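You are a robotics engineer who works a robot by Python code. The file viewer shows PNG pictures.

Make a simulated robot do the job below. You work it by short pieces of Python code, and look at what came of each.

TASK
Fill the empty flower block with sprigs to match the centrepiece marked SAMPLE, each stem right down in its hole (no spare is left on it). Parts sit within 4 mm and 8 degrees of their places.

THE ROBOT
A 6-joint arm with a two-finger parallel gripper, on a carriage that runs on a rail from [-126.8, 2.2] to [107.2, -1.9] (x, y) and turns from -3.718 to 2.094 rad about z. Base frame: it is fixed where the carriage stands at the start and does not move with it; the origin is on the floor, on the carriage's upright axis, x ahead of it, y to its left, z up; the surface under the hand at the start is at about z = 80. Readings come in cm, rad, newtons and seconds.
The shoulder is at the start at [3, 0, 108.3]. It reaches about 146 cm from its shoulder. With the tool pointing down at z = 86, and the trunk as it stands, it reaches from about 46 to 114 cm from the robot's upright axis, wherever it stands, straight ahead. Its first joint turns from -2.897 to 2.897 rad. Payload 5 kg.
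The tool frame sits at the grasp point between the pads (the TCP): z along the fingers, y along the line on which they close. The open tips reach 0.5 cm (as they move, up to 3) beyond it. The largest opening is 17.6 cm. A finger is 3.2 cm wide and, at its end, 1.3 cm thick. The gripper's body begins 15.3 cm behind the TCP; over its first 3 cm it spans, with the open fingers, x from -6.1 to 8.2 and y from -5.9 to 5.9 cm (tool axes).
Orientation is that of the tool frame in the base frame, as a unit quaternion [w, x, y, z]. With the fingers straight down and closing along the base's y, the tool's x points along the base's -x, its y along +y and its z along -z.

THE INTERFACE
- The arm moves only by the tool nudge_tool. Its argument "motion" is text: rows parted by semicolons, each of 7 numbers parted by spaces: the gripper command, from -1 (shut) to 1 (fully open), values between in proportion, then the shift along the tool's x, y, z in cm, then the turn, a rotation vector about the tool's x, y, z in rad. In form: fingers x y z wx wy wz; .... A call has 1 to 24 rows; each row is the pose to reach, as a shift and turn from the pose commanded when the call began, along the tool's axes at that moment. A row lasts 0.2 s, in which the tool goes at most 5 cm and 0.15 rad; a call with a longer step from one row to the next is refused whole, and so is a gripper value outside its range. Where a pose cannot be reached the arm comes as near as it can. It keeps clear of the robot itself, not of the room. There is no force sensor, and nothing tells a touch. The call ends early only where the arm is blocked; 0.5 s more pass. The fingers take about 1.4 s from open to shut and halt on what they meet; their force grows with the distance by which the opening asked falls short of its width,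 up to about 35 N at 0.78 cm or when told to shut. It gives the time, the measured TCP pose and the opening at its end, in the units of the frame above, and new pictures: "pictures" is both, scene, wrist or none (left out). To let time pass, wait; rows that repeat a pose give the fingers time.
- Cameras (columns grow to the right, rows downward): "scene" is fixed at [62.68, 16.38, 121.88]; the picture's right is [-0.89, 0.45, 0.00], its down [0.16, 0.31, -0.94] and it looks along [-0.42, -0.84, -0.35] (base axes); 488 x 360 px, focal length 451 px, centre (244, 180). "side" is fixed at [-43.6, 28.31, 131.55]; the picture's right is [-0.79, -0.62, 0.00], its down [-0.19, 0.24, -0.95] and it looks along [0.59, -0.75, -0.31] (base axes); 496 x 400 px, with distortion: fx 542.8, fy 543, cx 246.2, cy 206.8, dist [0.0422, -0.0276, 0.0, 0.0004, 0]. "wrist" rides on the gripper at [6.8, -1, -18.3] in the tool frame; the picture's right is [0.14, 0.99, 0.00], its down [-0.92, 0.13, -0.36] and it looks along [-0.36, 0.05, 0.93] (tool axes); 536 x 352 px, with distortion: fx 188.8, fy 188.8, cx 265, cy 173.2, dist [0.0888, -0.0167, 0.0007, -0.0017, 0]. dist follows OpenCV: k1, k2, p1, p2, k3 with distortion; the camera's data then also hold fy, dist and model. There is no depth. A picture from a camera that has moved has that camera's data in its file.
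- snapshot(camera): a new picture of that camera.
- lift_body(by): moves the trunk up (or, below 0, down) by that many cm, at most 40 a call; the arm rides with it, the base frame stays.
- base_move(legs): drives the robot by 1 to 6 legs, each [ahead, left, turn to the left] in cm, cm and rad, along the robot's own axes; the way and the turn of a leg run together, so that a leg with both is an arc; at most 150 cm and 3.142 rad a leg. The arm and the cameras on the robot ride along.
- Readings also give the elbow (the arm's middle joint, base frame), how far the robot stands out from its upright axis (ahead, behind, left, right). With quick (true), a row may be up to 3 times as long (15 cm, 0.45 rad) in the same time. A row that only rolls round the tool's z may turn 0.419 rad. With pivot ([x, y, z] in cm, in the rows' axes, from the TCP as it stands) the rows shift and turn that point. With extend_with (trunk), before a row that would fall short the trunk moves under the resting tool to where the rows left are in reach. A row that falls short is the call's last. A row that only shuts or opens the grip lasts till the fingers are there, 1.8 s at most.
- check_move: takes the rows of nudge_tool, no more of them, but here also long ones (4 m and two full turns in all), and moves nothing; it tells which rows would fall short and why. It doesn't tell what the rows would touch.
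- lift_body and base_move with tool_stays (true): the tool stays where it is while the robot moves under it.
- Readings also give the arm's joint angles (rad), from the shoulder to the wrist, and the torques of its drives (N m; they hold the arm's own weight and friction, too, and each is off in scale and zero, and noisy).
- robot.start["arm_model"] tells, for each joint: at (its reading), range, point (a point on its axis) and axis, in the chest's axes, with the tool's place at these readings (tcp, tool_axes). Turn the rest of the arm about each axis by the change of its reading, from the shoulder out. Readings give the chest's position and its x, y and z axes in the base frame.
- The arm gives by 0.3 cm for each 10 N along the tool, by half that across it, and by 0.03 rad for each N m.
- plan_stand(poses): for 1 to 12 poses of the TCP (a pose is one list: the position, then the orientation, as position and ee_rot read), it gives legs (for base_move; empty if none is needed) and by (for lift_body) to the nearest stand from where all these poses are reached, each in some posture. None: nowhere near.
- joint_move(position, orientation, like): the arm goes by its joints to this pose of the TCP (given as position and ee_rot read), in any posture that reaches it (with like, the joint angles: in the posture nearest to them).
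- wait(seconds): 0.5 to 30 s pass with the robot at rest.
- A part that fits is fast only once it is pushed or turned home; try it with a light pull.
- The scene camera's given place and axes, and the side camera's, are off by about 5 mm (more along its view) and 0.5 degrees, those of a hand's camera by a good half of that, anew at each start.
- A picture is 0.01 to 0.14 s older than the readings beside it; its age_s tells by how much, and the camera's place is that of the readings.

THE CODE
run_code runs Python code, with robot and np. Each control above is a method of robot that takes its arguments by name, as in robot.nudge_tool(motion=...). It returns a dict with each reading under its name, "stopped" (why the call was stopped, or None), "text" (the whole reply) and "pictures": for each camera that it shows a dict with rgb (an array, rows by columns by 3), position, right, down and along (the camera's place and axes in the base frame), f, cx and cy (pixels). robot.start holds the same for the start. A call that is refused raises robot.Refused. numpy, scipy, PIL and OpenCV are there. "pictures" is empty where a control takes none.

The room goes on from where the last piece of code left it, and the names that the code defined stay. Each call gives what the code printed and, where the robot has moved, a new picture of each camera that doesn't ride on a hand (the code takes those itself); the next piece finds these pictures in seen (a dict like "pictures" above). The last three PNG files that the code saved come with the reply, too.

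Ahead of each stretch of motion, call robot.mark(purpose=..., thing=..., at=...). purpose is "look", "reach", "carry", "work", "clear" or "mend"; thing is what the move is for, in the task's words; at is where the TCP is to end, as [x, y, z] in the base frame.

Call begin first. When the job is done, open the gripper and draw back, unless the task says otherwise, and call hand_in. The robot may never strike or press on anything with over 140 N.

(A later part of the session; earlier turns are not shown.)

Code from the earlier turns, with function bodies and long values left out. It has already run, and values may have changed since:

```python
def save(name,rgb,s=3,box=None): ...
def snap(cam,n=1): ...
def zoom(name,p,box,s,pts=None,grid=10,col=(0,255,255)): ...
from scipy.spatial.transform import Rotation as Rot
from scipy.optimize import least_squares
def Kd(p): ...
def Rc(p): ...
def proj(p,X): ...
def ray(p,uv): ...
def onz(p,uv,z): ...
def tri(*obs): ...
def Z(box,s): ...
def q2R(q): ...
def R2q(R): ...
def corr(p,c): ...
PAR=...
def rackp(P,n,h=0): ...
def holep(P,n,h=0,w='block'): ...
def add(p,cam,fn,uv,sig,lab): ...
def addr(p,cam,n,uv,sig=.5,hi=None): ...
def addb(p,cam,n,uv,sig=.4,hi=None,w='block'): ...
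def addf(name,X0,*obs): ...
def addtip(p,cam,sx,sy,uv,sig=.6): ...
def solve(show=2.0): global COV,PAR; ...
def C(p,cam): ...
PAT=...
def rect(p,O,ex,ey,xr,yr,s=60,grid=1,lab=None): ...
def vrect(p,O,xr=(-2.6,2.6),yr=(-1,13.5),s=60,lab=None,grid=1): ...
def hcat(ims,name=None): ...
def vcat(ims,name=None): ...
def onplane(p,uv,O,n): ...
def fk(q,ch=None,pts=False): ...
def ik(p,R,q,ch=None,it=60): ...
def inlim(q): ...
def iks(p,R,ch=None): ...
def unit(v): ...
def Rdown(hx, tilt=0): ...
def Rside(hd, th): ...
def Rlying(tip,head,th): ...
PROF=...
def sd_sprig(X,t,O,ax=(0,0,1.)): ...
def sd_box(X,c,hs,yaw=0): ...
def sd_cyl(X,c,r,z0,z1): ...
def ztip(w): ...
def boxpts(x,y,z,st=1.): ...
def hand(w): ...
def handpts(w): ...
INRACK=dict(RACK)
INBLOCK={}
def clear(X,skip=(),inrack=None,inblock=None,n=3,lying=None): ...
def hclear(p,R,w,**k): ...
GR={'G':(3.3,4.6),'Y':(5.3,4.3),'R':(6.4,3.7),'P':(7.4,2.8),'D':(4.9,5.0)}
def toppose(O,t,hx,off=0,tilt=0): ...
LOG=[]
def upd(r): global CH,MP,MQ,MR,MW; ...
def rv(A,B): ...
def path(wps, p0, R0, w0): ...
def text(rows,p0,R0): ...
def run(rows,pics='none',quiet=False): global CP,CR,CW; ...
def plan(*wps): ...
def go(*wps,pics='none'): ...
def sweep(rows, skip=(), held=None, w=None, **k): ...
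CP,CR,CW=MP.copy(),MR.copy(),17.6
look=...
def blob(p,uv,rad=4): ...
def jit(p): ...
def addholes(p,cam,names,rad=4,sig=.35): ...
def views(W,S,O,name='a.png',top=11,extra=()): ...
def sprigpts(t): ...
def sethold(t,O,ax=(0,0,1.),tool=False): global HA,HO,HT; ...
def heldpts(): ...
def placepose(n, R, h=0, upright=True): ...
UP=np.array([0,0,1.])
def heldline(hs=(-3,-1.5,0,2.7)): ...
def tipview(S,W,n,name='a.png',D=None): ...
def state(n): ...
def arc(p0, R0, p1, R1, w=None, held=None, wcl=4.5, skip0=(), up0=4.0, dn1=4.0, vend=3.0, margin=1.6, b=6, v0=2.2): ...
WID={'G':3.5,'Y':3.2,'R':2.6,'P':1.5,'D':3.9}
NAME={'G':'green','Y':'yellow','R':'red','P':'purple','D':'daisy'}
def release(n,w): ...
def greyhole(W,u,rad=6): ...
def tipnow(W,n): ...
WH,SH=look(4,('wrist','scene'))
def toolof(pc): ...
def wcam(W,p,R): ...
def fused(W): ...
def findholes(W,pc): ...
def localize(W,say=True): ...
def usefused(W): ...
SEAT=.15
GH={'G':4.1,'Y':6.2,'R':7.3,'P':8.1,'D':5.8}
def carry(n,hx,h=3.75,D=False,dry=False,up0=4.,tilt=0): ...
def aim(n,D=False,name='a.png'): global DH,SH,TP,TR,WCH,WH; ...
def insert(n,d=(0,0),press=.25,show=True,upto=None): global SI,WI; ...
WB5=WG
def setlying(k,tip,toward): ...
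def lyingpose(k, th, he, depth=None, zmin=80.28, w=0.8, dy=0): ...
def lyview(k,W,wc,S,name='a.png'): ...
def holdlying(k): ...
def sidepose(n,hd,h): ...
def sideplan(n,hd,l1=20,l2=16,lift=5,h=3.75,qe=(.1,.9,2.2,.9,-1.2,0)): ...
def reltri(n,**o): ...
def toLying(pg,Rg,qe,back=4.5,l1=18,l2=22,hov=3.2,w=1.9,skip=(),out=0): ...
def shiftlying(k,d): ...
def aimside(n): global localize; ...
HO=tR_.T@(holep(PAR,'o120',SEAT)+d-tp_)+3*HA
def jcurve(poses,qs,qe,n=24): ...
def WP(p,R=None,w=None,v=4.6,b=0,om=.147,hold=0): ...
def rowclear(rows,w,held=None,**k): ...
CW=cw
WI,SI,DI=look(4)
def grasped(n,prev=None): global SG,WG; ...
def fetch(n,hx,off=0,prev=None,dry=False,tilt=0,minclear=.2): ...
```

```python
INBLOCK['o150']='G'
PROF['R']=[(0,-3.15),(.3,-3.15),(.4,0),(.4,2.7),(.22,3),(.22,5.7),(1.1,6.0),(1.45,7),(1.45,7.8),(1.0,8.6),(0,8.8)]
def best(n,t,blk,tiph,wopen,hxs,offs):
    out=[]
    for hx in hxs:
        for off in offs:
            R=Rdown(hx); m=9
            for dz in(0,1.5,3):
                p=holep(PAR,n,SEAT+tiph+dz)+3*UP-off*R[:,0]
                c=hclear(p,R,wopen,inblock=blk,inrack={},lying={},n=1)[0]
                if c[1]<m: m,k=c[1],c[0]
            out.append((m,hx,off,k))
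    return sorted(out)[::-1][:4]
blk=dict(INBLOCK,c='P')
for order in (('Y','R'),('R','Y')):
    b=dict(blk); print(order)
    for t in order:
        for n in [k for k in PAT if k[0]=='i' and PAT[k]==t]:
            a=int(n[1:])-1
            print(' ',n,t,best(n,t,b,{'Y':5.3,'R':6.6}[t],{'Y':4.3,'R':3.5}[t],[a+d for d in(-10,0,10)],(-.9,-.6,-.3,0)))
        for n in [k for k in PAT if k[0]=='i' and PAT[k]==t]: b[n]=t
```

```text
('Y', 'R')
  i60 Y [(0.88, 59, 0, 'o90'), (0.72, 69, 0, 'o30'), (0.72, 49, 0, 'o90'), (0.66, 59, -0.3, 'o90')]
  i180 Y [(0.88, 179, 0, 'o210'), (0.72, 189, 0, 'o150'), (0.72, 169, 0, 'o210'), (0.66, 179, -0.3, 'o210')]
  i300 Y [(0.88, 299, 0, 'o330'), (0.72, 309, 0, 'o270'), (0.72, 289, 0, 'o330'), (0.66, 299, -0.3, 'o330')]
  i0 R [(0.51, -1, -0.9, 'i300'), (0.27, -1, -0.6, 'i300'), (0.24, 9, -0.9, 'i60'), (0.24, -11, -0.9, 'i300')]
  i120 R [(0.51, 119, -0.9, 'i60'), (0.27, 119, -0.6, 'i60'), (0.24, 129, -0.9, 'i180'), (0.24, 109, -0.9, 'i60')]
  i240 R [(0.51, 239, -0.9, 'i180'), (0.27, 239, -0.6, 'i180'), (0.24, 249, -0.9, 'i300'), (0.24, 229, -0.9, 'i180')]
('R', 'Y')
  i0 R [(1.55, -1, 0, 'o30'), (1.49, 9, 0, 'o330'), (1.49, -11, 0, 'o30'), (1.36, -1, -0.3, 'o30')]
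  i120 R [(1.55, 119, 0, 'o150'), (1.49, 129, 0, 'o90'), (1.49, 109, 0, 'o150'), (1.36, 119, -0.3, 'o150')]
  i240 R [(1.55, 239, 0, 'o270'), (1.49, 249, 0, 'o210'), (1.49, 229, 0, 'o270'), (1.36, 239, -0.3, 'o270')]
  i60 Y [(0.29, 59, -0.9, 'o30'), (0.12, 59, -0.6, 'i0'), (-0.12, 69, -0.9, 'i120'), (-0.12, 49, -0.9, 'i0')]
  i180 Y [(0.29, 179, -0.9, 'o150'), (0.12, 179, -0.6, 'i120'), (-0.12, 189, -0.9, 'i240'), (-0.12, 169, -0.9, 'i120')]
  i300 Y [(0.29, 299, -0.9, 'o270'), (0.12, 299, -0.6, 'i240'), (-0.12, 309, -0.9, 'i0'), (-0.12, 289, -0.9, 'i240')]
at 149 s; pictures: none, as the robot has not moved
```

```python
release('o150',4.7)
GR['P']=(7.0,2.8)
fetch('A3',48,off=0,prev='o150')
assert 1.0<MW<2.2
carry('c',75,D=True)
```

```text
t=149.3 rows=1 at [ 49.92 -36.27  89.65] err [-0.15 -0.12 -0.04] rot err [0.006, -0.004, 0.002] w 4.68
12 rows; clear [('B3', 0.52), ('o120', 1.22), ('o180', 1.78), ('block', 3.84), ('B2', 4.36)] joint margin 0.68 step 0.07 q end [ 0.74  0.57  1.89 -0.    0.68  1.57]
t=152.8 rows=13 at [ 36.46 -48.07  93.84] err [ 0.04 -0.02  0.12] rot err [0.002, 0.001, 0.005] w 1.72
grip point [0.03 0.12 1.9 ] shoulder [ 0.02  0.14 10.  ]
held [ 0.02  0.1  10.  ] [ 0.   -0.02 -1.  ]
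13 rows; clear [('held-block', 0.9), ('B3', 1.03), ('held-table', 1.5), ('held-o210', 2.01), ('held-o180', 2.52)] joint margin 0.69 step 0.08 q end [ 0.5   0.71  1.47 -0.01  0.98  1.33]
at the seat [('o0', 4.78), ('o300', 4.92), ('o180', 5.12)]
t=155.8 rows=13 at [ 58.57 -41.59  97.53] err [ 0.12 -0.12 -0.03] rot err [-0.002, 0.002, 0.001] w 1.72
3 holes; shift [ 0.1  -0.18  0.01] rot [-0.0006, -0.0005, -0.0002] rms px 0.12
  tip px [ 88.5 300.9] hole px [ 90.7 306.8]
  tip px [266.8 143.7] hole px [265.7 141.1]
  tip px [ 86.8 238.4] hole px [ 86.6 242.3]
  tip - hole [ 0.16 -0.28  0.75]  by command [0.   0.   0.75]
at 156 s; pictures: scene, side, g.png, a.png
```

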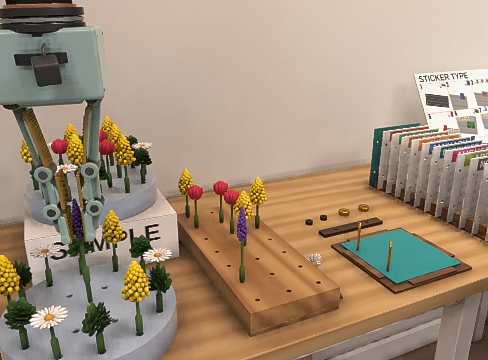

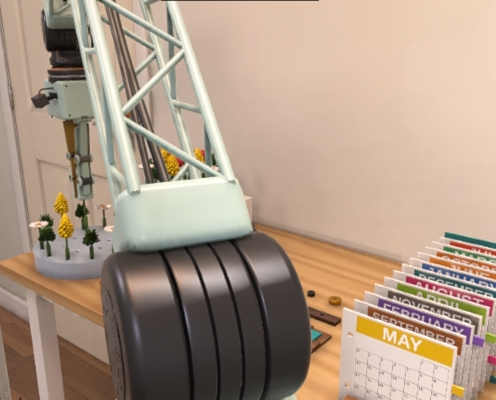

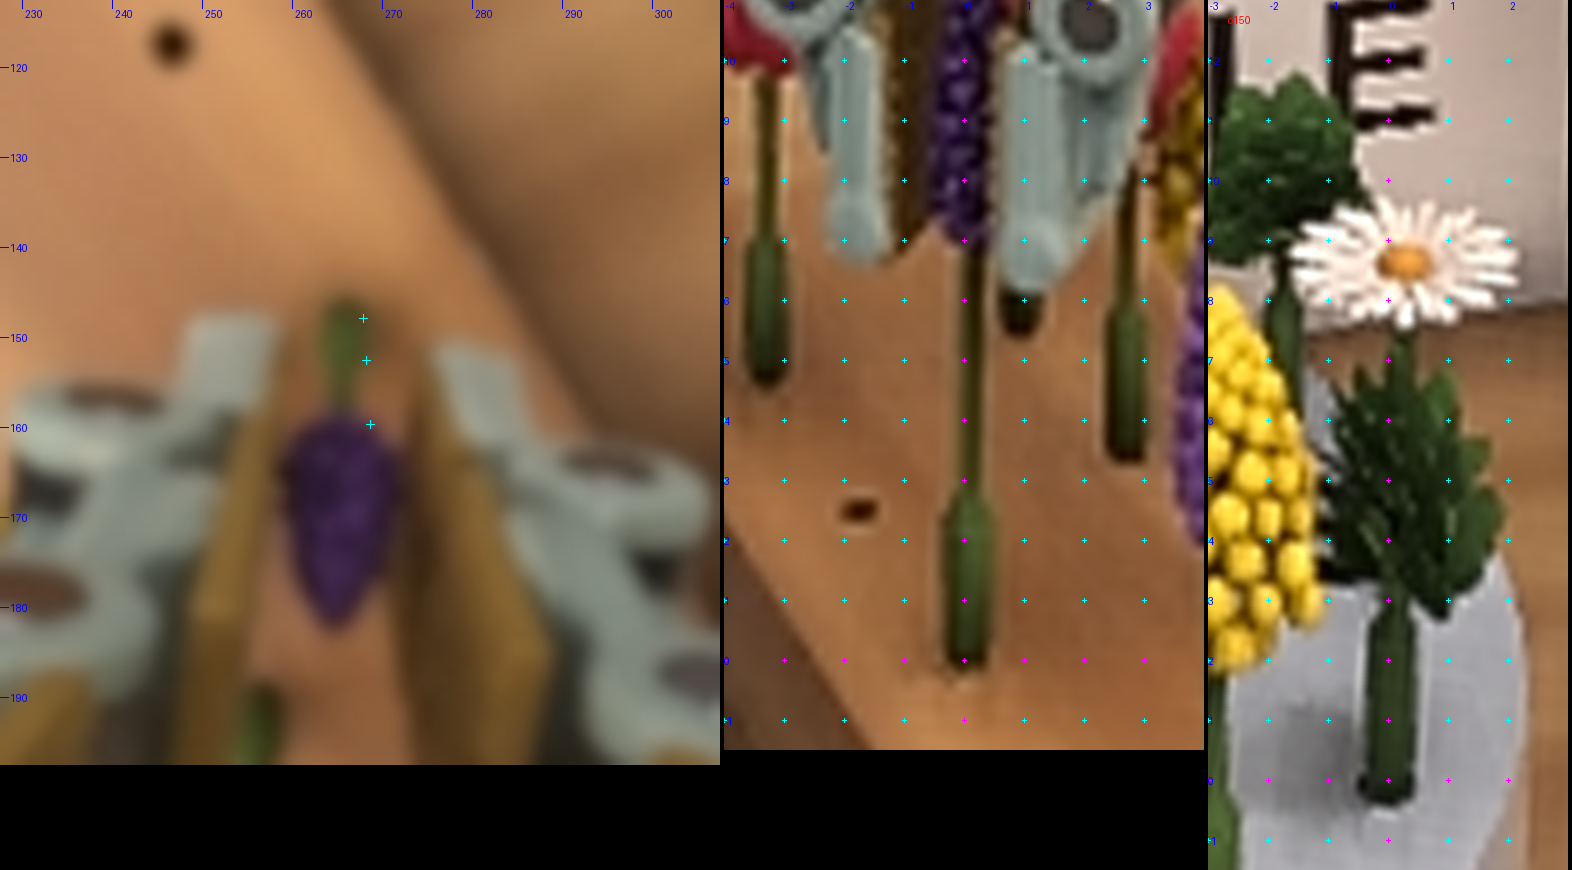

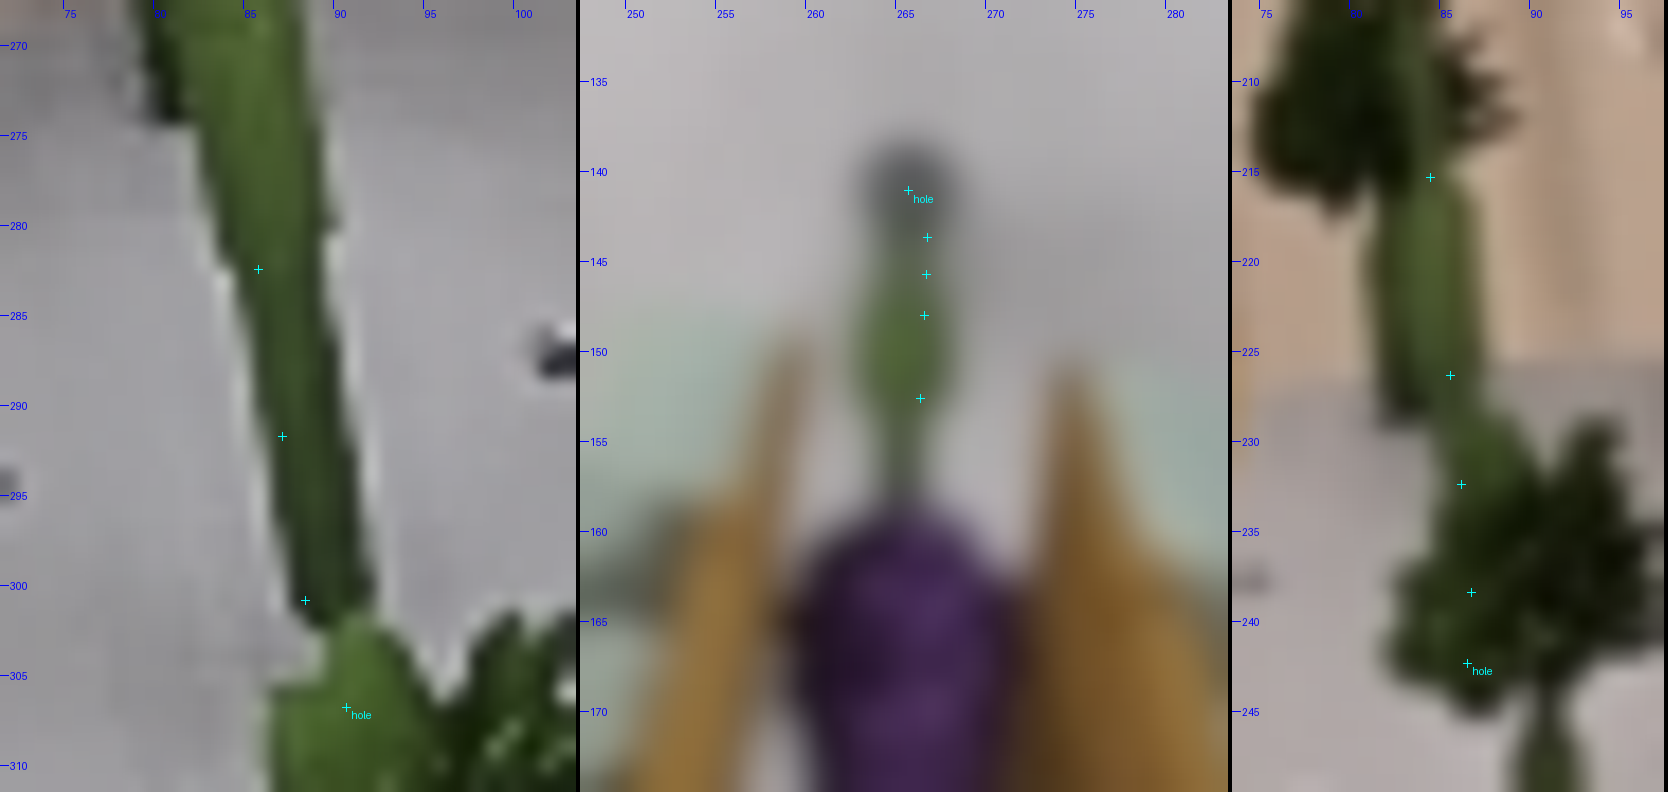

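```python
HO=HO+[0.05,-.2,0]; HA=unit([0,.003,-1])
insert('c',(.11,.02),upto=.7)
```

```text
t=156.9 rows=4 at [ 58.57 -41.47  96.03] err [ 0.01 -0.02 -0.08] rot err [0.0, -0.001, 0.001] w 1.72
3 holes; shift [ 0.09 -0.23  0.01] rot [-0.0005, -0.0004, -0.0002] rms px 0.16
  shoulder - seat [-0.02 -0.13  2.26] torques [0.33, -73.36, -4.72, -22.85, -0.71, 0.09, -0.25] [-0.03, -73.91, -4.35, -23.16, -0.8, 0.23, -0.34]
at 157 s; pictures: scene, side, a.png
```

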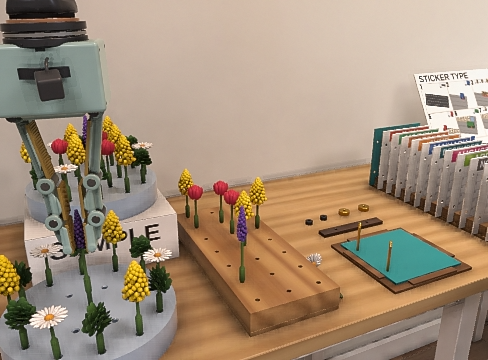

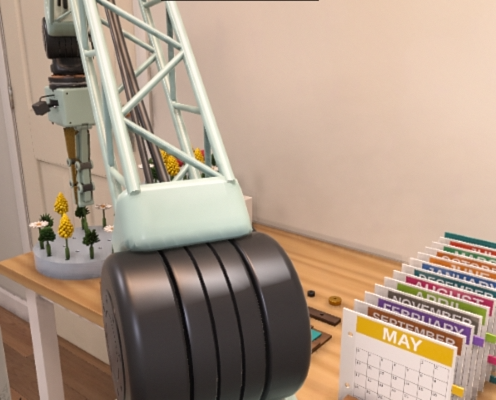

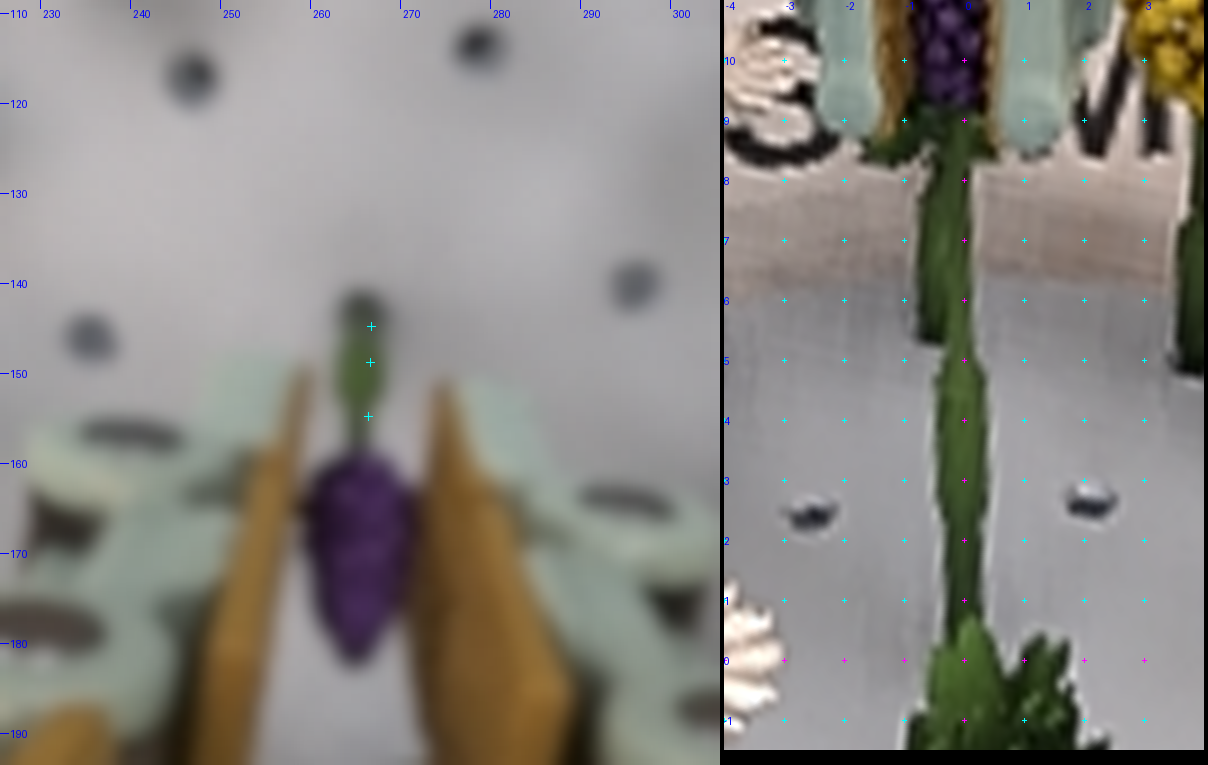

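```python
def home(n,press=.25,d=(0,0)):
    global WI,SI
    h=(CP+CR@HO)[2]-holep(PAR,n,SEAT)[2]; pe=CP-(h+press)*UP+[d[0],d[1],0]
    robot.mark(purpose='work',thing=NAME[HT]+' sprig',at=pe.tolist())
    go(WP(pe+.7*UP,v=1.2),WP(pe,v=.7,hold=1)); WI,SI=look(3,('wrist','scene')); p,R=localize(WI)
    print('  shoulder - seat',p+R@HO-holep(PAR,n,SEAT),'torques',LOG[-2]['joint torques'],LOG[-1]['joint torques']); views(WI,SI,holep(PAR,n,SEAT),top=13)
home('c',d=(-.05,.03))
```

```text
t=157.6 rows=3 at [ 58.4  -41.5   93.87] err [-0.11 -0.08  0.31] rot err [-0.002, -0.001, 0.001] w 1.72
2 holes; shift [ 0.12 -0.1   0.01] rot [-0.0003, -0.0004, -0.0002] rms px 0.14
  shoulder - seat [-0.09 -0.07  0.1 ] torques [-0.03, -73.91, -4.35, -23.16, -0.8, 0.23, -0.34] [1.07, -67.59, -4.58, -20.26, -0.62, -0.05, -0.29]
at 158 s; pictures: scene, side, a.png
```

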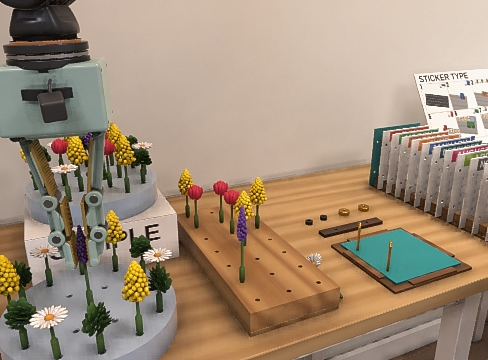

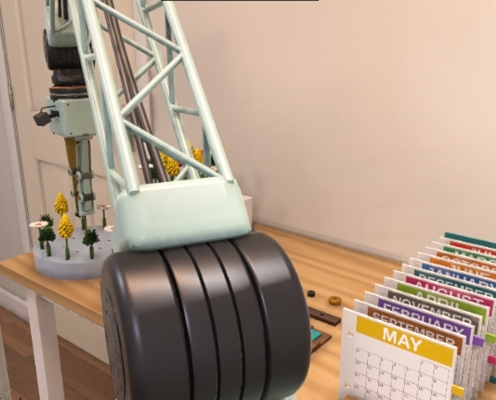

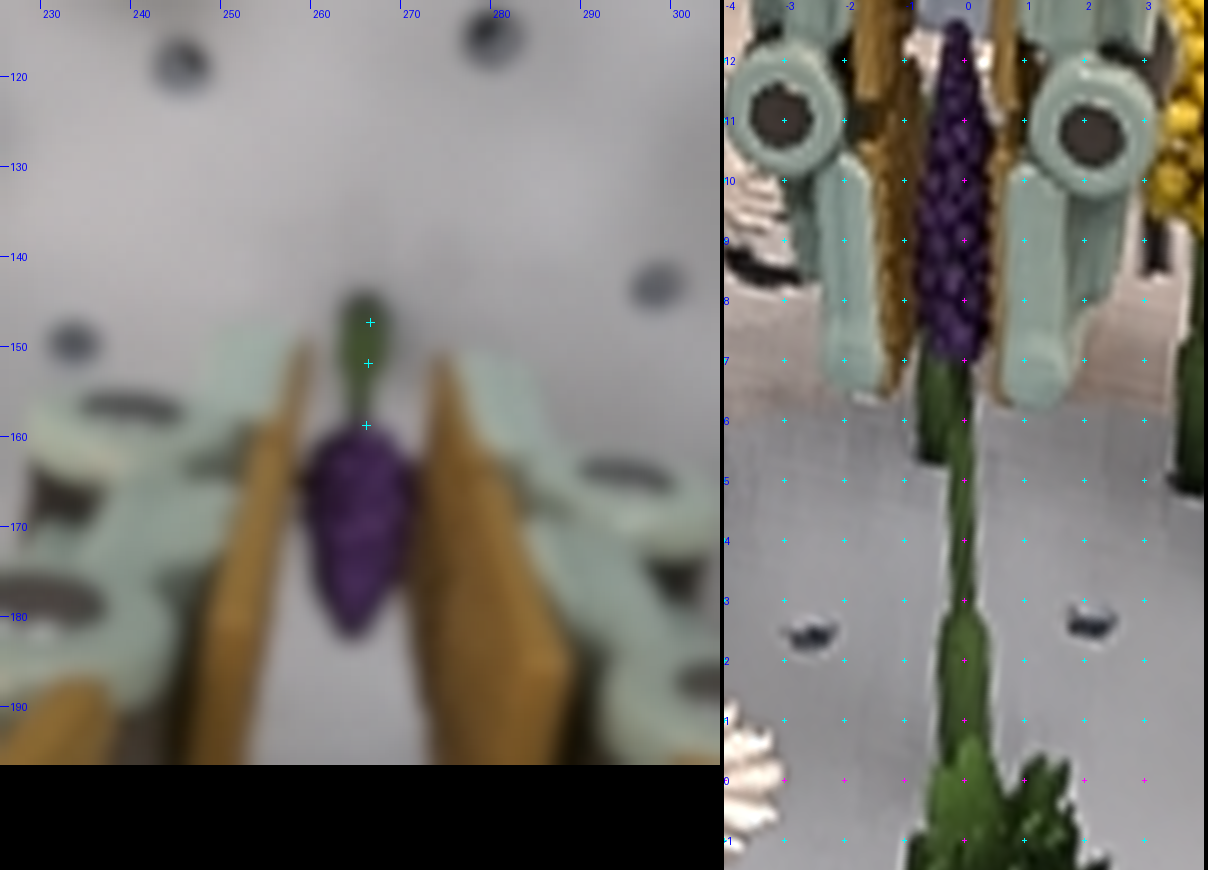

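```python
zoom('a.png',WG,(0,0,536,300),3,{a+str(j):proj(wcam(WG,*fused(WG)),rackp(PAR,a+str(j))) for a in 'ABC' for j in range(7)},grid=20)
zoom('b.png',WH,(150,40,400,240),6,{n:proj(WCH,holep(PAR,n)) for n in PAT})
```

```text
at 158 s; pictures: a.png, b.png
```

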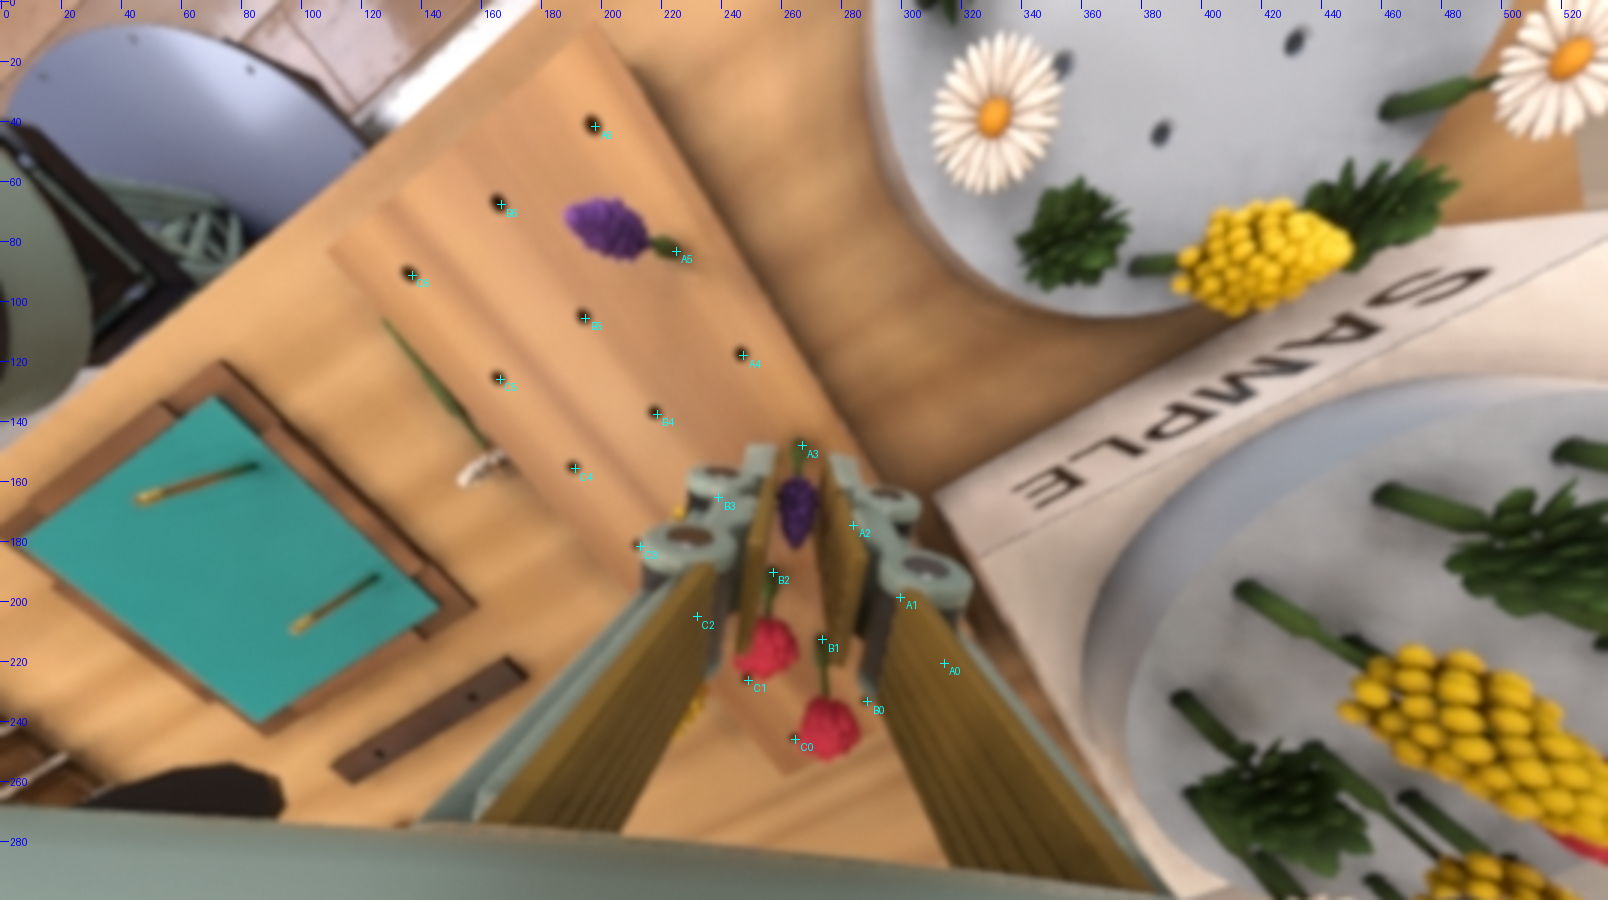

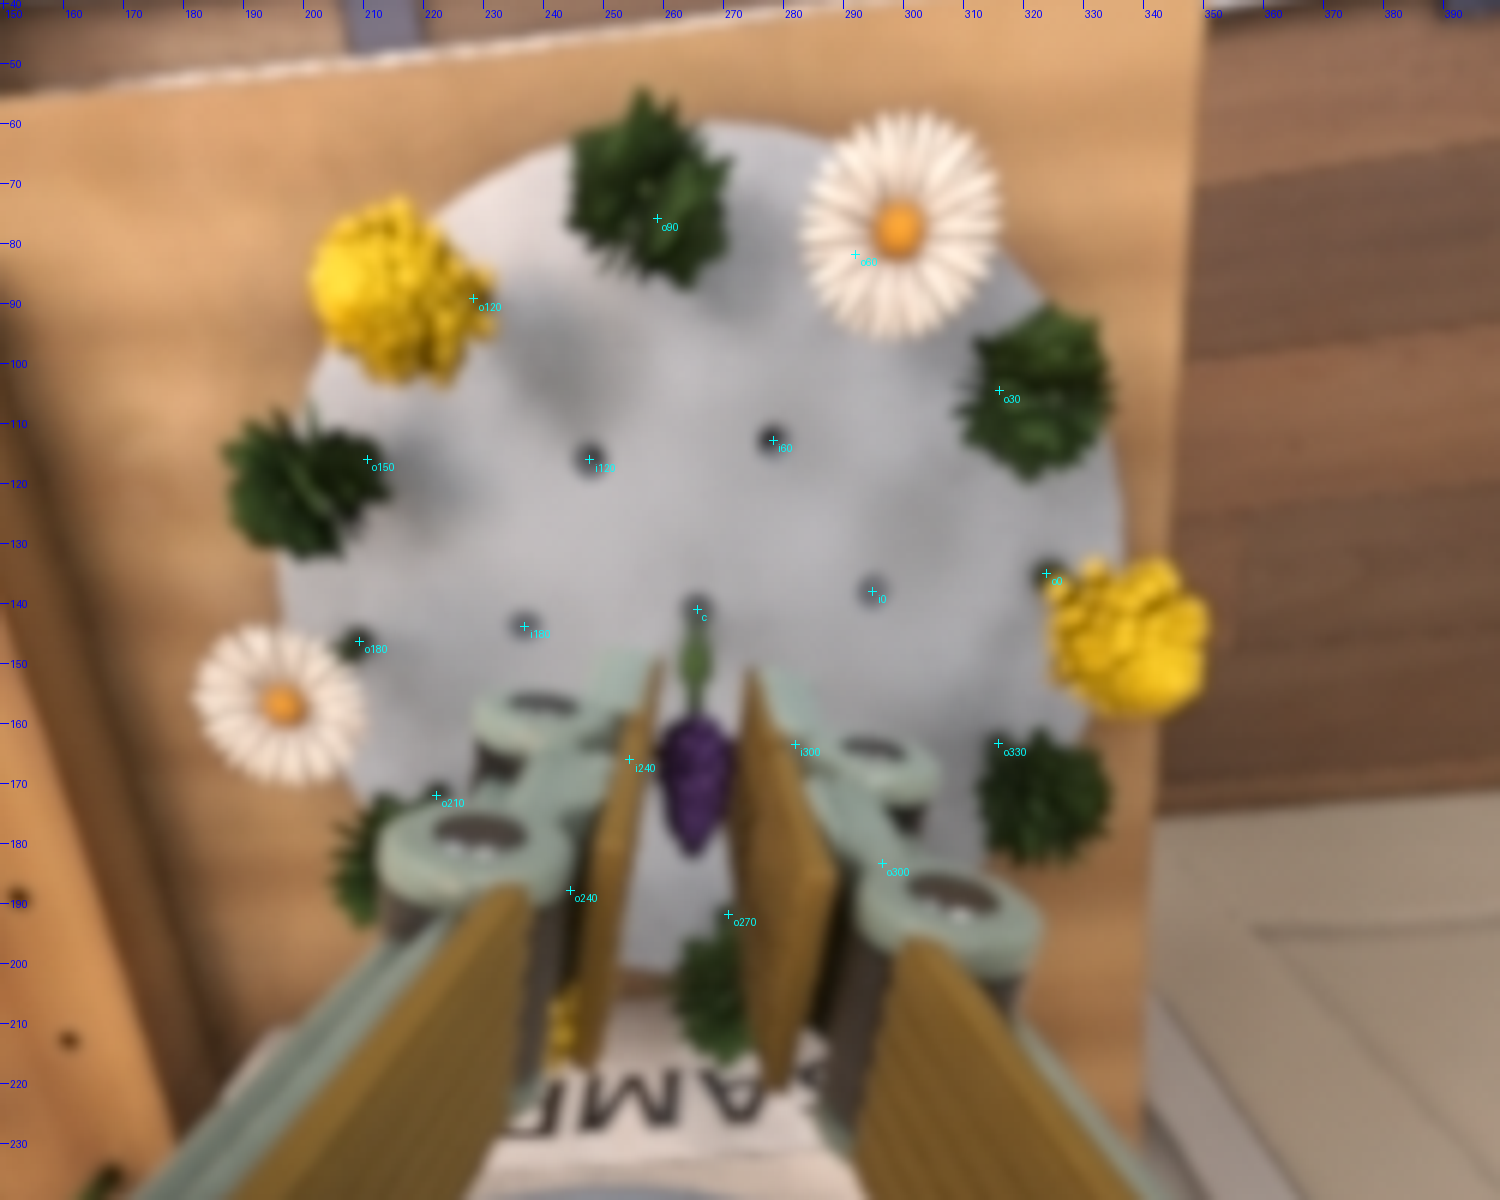

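```python
for W in (WG,WB5,WH,WI): usefused(W); jit(W)
addholes(WG,'wrist',['A6','B6','C6','B5','C5','A4','B4','C4'],5,.25)
addholes(WB5,'wrist',['C6','B6','A6','C5','C4','C3','A4'],5,.25)
addholes(WH,'wrist',['i0','i60','i120','i180'],5,.25)
addholes(WI,'wrist',['i0','i60','i120','i180'],5,.25)
z0=PAR['block'][2]-PAR['rack'][2]
solve(2.5); SEAT=.15+z0-(PAR['block'][2]-PAR['rack'][2]); print(SEAT)
```

```text
A6 [-1.0, -0.5] 143 | B6 [-0.8, -0.5] 141 | C6 [-0.7, -0.4] 141 | B5 [-0.6, -0.5] 134 | C5 [-0.7, -0.5] 124 | A4 [-0.8, -0.5] 120 | B4 [-0.7, -0.6] 124 | C4 [-0.7, -0.4] 117 | 
C6 [0.2, 0.2] 141 | B6 [0.3, 0.3] 101 | A6 [0.2, 0.2] 102 | C5 [0.2, 0.1] 99 | C4 [0.1, 0.2] 100 | C3 [0.1, 0.1] 92 | A4 [-0.0, 0.1] 69 | 
i0 [-0.7, -1.1] 62 | i60 [-1.0, -1.3] 110 | i120 [-0.7, -1.6] 108 | i180 [-0.8, -1.1] 74 | 
i0 [-0.8, -0.6] 63 | i60 [-1.1, -0.8] 109 | i120 [-0.8, -1.3] 96 | i180 [-1.0, -0.5] 77 | 
rms 0.5028888482383927
scene [0.003, -0.358, 0.192, -0.007, 0.009, 0.002] [0.134, 0.155, 0.103, 0.001, 0.002, 0.001]
side [0.084, 0.373, -0.444, 0.003, -0.002, -0.001] [0.196, 0.21, 0.156, 0.002, 0.002, 0.001]
wrist [-0.181, -0.097, -0.134, 0.005, -0.005, 0.003] [0.048, 0.056, 0.106, 0.001, 0.001, 0.001]
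rack [31.252, -47.875, 83.857, -0.017, 5.205, 5.206] [0.033, 0.036, 0.115, 0.002, 0.012, 0.01]
block [58.363, -41.276, 83.691, -0.016, 4.999, 9.802] [0.04, 0.04, 0.125, 0.001, 0.011, 0.018]
sample [52.966, -68.725, 92.694, -0.028] [0.055, 0.072, 0.122, 0.005]
H [10.456, 12.612, 7.3, 5.786] [0.045, 0.059, 0.08, 0.06]
tipz [0.499] [0.095]
nut1 [11.22, -56.922, 80.323] [0.062, 0.084, 0.131]
nut2 [7.058, -57.506, 80.303] [0.062, 0.085, 0.13]
barh [8.658, -50.992, 80.739] [0.062, 0.082, 0.129]
D1c [20.175, -46.083, 81.958] [0.07, 0.096, 0.143]
corner [24.003, -29.846, 83.807] [0.083, 0.084, 0.137]
0.12739471842051273
at 158 s; pictures: none, as the robot has not moved
```

```python
def grasped(n,prev=None):
    global WG,SG
    t=INRACK.pop(n); WG,SG=look(3,('wrist','scene')); tp,tR=fused(WG)
    # tie the hand to the rack by its empty holes
    pc=wcam(WG,tp,tR);X=[];U=[]
    for k in [a+str(j) for a in 'ABC' for j in range(7)]:
        if k in INRACK or k==n: continue
        u=proj(pc,rackp(PAR,k)); b,m=blob(WG,u,5)
        if b is None or m<70 or np.linalg.norm(b-u)>2.5: continue
        u0,v0=np.round(b).astype(int); w=WG['rgb'][v0-7:v0+8,u0-7:u0+8].astype(float); ring=np.r_[w[0],w[-1],w[:,0],w[:,-1]]
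        if ring.mean(1).std()<10 and (ring[:,0]-ring[:,1]).min()>25: X.append(rackp(PAR,k));U.append(b)
    if X:
        f=lambda x:(tp+x[:3],Rot.from_rotvec(x[3:]).as_matrix()@tR)
        r=least_squares(lambda x:np.r_[((proj(wcam(WG,*f(x)),np.array(X))-np.array(U))/.25).ravel(),x[:3]/.06,x[3:]/.0012],np.zeros(6),loss='soft_l1',f_scale=2)
        print(len(X),'rack holes, shift',r.x[:3]); tp,tR=f(r.x)
    O=tR.T@(rackp(PAR,n)-tp); a=tR.T@UP; g=O+GH[t]*a; print('grip point',g,'shoulder',O); g[1]=-.04; mid=O-1.5*a; ax=unit(g-mid)
    sethold(t,mid+1.5*ax,ax,True); print('held',HO,HA)
    ex=[vrect(C(SG,'scene'),holep(PAR,prev,SEAT),(-3,3),(-1.5,13),lab=prev)] if prev else []
    views(WG,SG,rackp(PAR,n),'g.png',extra=ex)
def greyhole(W,u,rad=6):
    u0,v0=np.round(u).astype(int);R_=rad+2
    if u0<R_ or v0<R_ or u0>=536-R_ or v0>=352-R_: return False
    w=W['rgb'][v0-R_:v0+R_+1,u0-R_:u0+R_+1].astype(float);U,V=np.meshgrid(np.arange(-R_,R_+1),np.arange(-R_,R_+1));d=np.hypot(U,V);ring=w[(d>rad-.5)&(d<=R_-1)]
    return ring.mean(1).std()<11 and (ring[:,2]-ring[:,1]).min()>-11 and ring.mean()>80
release('c',2.8)
GR['Y']=(5.2,4.6)
fetch('B3',134,off=-.1,prev='c')
assert 3.2<MW<4.1
carry('i300',119,D=True)
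```

```text
t=158.4 rows=1 at [ 58.41 -41.46  93.45] err [-0.1  -0.04 -0.11] rot err [0.0, -0.001, 0.001] w 2.75
14 rows; clear [('B2', 0.73), ('C2', 1.21), ('o0', 4.9), ('B1', 4.9), ('o300', 4.98)] joint margin 0.57 step 0.19 q end [ 0.79  0.55  1.99 -0.    0.6   0.02]
t=162.3 rows=15 at [ 31.16 -47.81  92.36] err [-0.02 -0.01  0.33] rot err [-0.001, -0.002, -0.003] w 3.63
7 rack holes, shift [-0.01  0.02 -0.02]
grip point [-0.17  0.06  2.21] shoulder [-0.15  0.05  8.41]
held [-0.15  0.03  8.41] [-0.   -0.01 -1.  ]
15 rows; clear [('held-block', 0.73), ('B2', 0.75), ('held-table', 1.25), ('C2', 2.0), ('held-B2', 2.0)] joint margin 0.58 step 0.10 q end [ 0.53  0.77  1.38 -0.01  0.99  0.54]
at the seat [('o330', 0.95), ('o270', 1.01), ('o300', 1.98)]
t=165.8 rows=15 at [ 60.56 -45.41  95.9 ] err [-0.21  0.05 -0.08] rot err [0.001, -0.0, -0.003] w 3.63
4 holes; shift [ 0.08 -0.05  0.04] rot [-0.0002, -0.0003, -0.0001] rms px 0.15
  tip px [ 68.4 290.8] hole px [ 68.9 295. ]
  tip px [265.5 147. ] hole px [265.3 146.4]
  tip px [ 95.  231.9] hole px [ 95.5 234.7]
  tip - hole [-0.03  0.09  0.68]  by command [0.   0.   0.75]
at 166 s; pictures: scene, side, g.png, a.png
```

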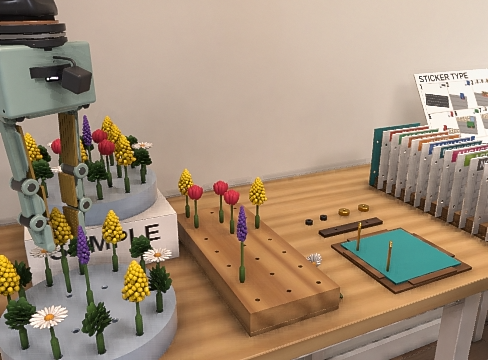

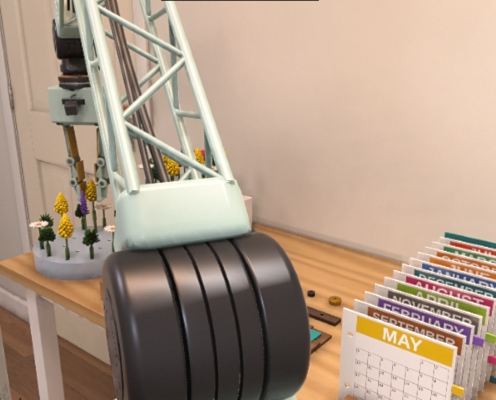

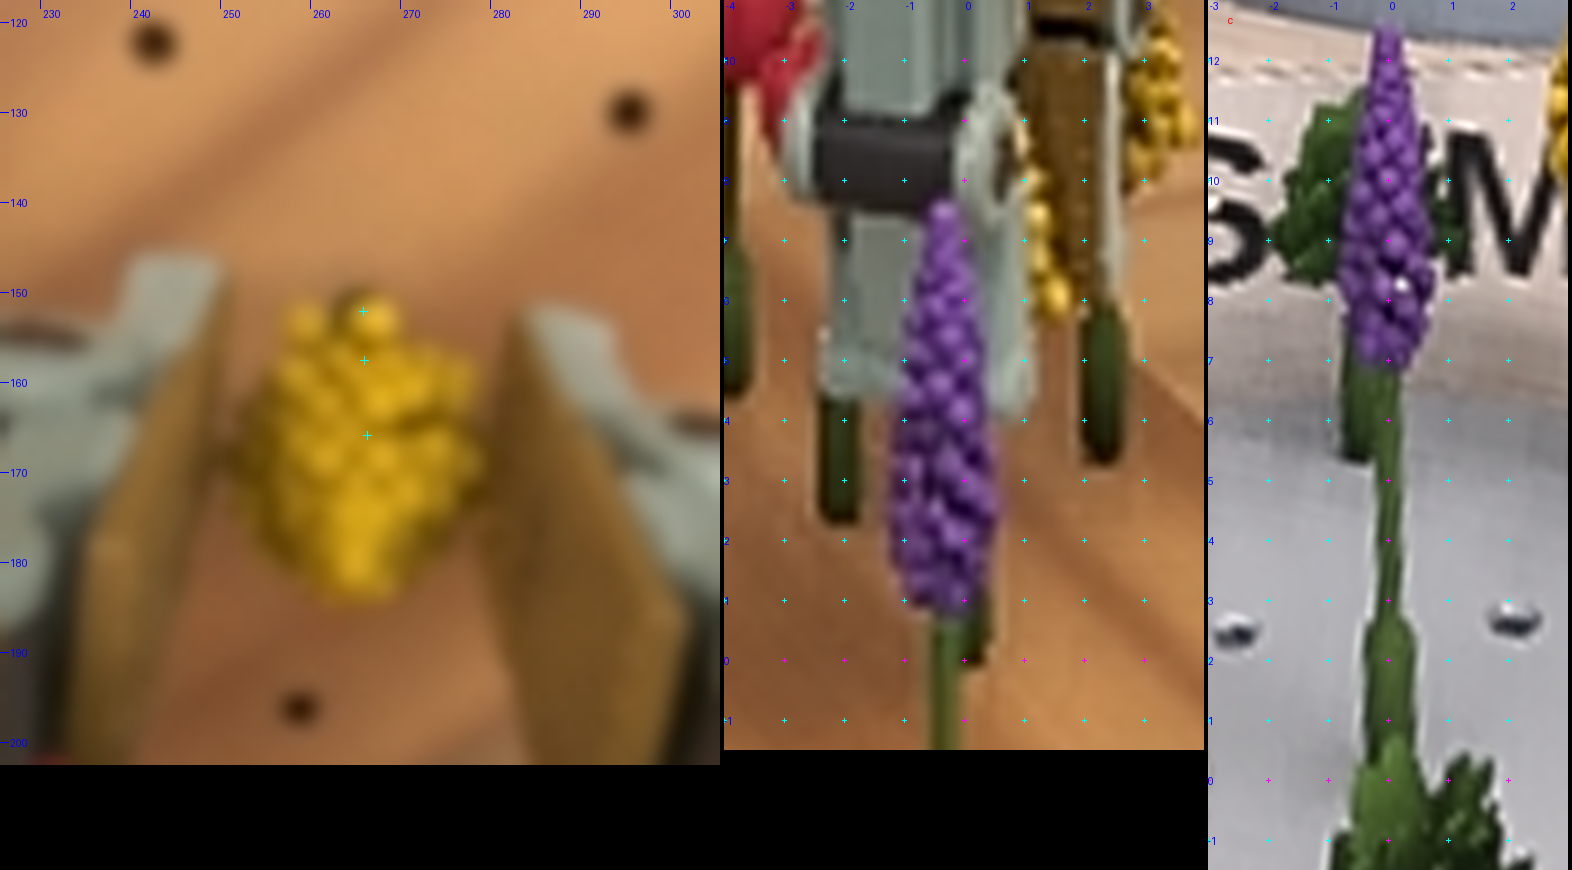

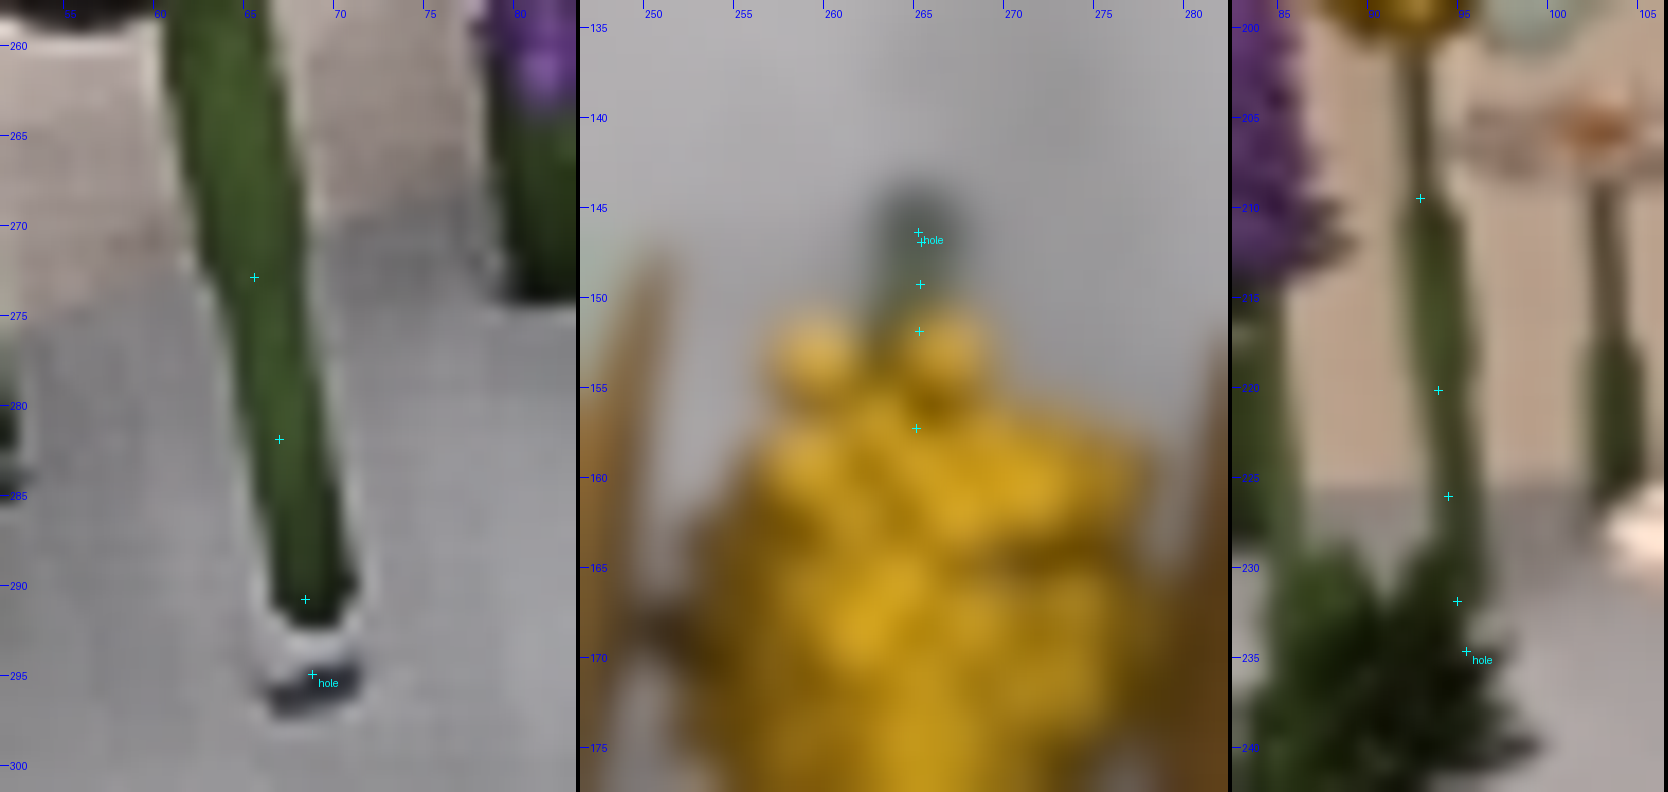

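```python
insert('i300',(.08,-.01))
```

```text
t=167.1 rows=6 at [ 60.87 -45.57  92.19] err [ 0.02 -0.1   0.21] rot err [0.002, 0.002, -0.003] w 3.63
4 holes; shift [0.02 0.08 0.14] rot [0.0004, 0.0, -0.0002] rms px 0.33
  shoulder - seat [ 0.09 -0.03  0.09] torques [0.97, -75.47, -4.52, -24.02, -0.62, 0.08, -0.36] [1.17, -70.81, -4.62, -19.9, -0.82, -0.48, -0.29]
at 167 s; pictures: scene, side, a.png
```

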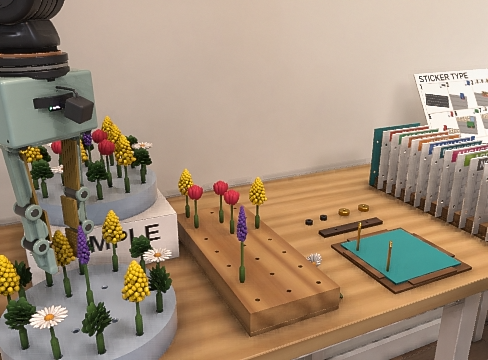

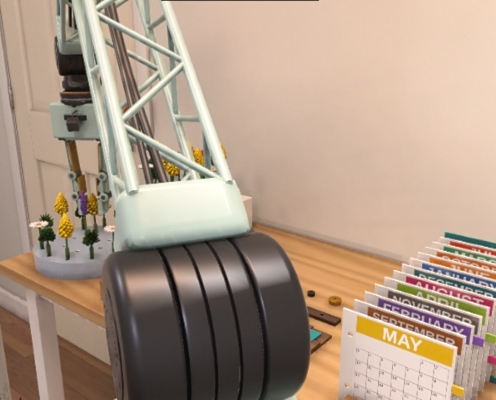

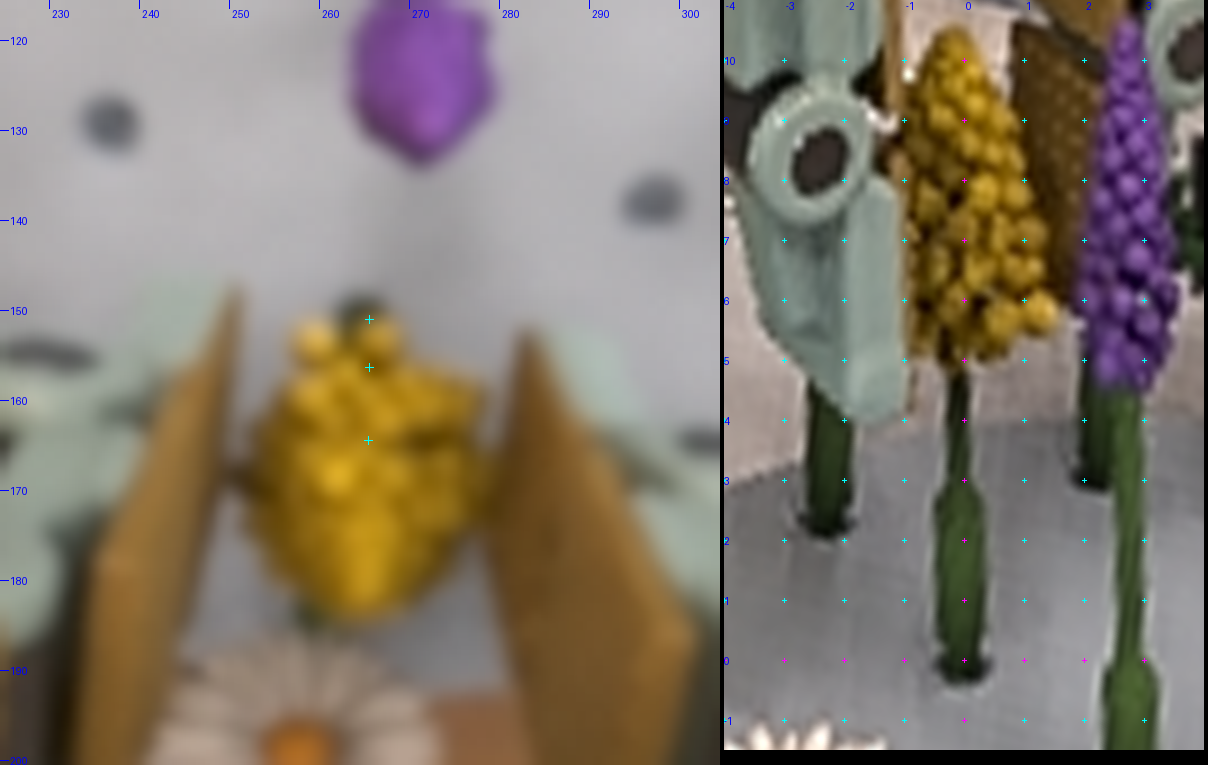

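```python
release('i300',4.5)
fetch('C2',134,off=-.2,prev='i300')
assert 3.2<MW<4.1
carry('i180',179,D=True)
```

```text
t=167.9 rows=1 at [ 60.74 -45.51  91.91] err [-0.11 -0.04 -0.07] rot err [0.005, -0.002, 0.003] w 4.47
15 rows; clear [('B2', 0.83), ('o330', 1.09), ('o270', 1.22), ('c', 1.72), ('o300', 1.93)] joint margin 0.58 step 0.09 q end [ 0.89  0.55  1.99 -0.    0.61 -0.09]
t=172.0 rows=16 at [ 25.94 -52.83  92.21] err [0.12 0.02 0.18] rot err [0.003, 0.003, -0.0] w 3.65
7 rack holes, shift [-0.01 -0.05 -0.01]
grip point [-0.18 -0.    2.05] shoulder [-0.21 -0.01  8.25]
held [-0.21 -0.02  8.25] [ 0. -0. -1.]
15 rows; clear [('held-block', 0.73), ('B2', 0.85), ('held-table', 1.44), ('held-B2', 1.57), ('held-o180', 2.37)] joint margin 0.59 step 0.08 q end [ 0.53  0.66  1.64 -0.01  0.85 -0.51]
at the seat [('o150', 0.64), ('o210', 0.69), ('o180', 1.69)]
t=175.4 rows=15 at [ 53.31 -41.16  95.78] err [ 0.11 -0.01 -0.04] rot err [-0.002, 0.003, -0.001] w 3.65
no holes seen
  tip px [126.  293.2] hole px [126.7 297.8]
  tip px [265.  147.6] hole px [264.7 146.2]
  tip px [ 99.2 244.2] hole px [ 99.8 247.5]
  tip - hole [0.04 0.05 0.75]  by command [0.   0.   0.75]
at 175 s; pictures: scene, side, g.png, a.png
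```

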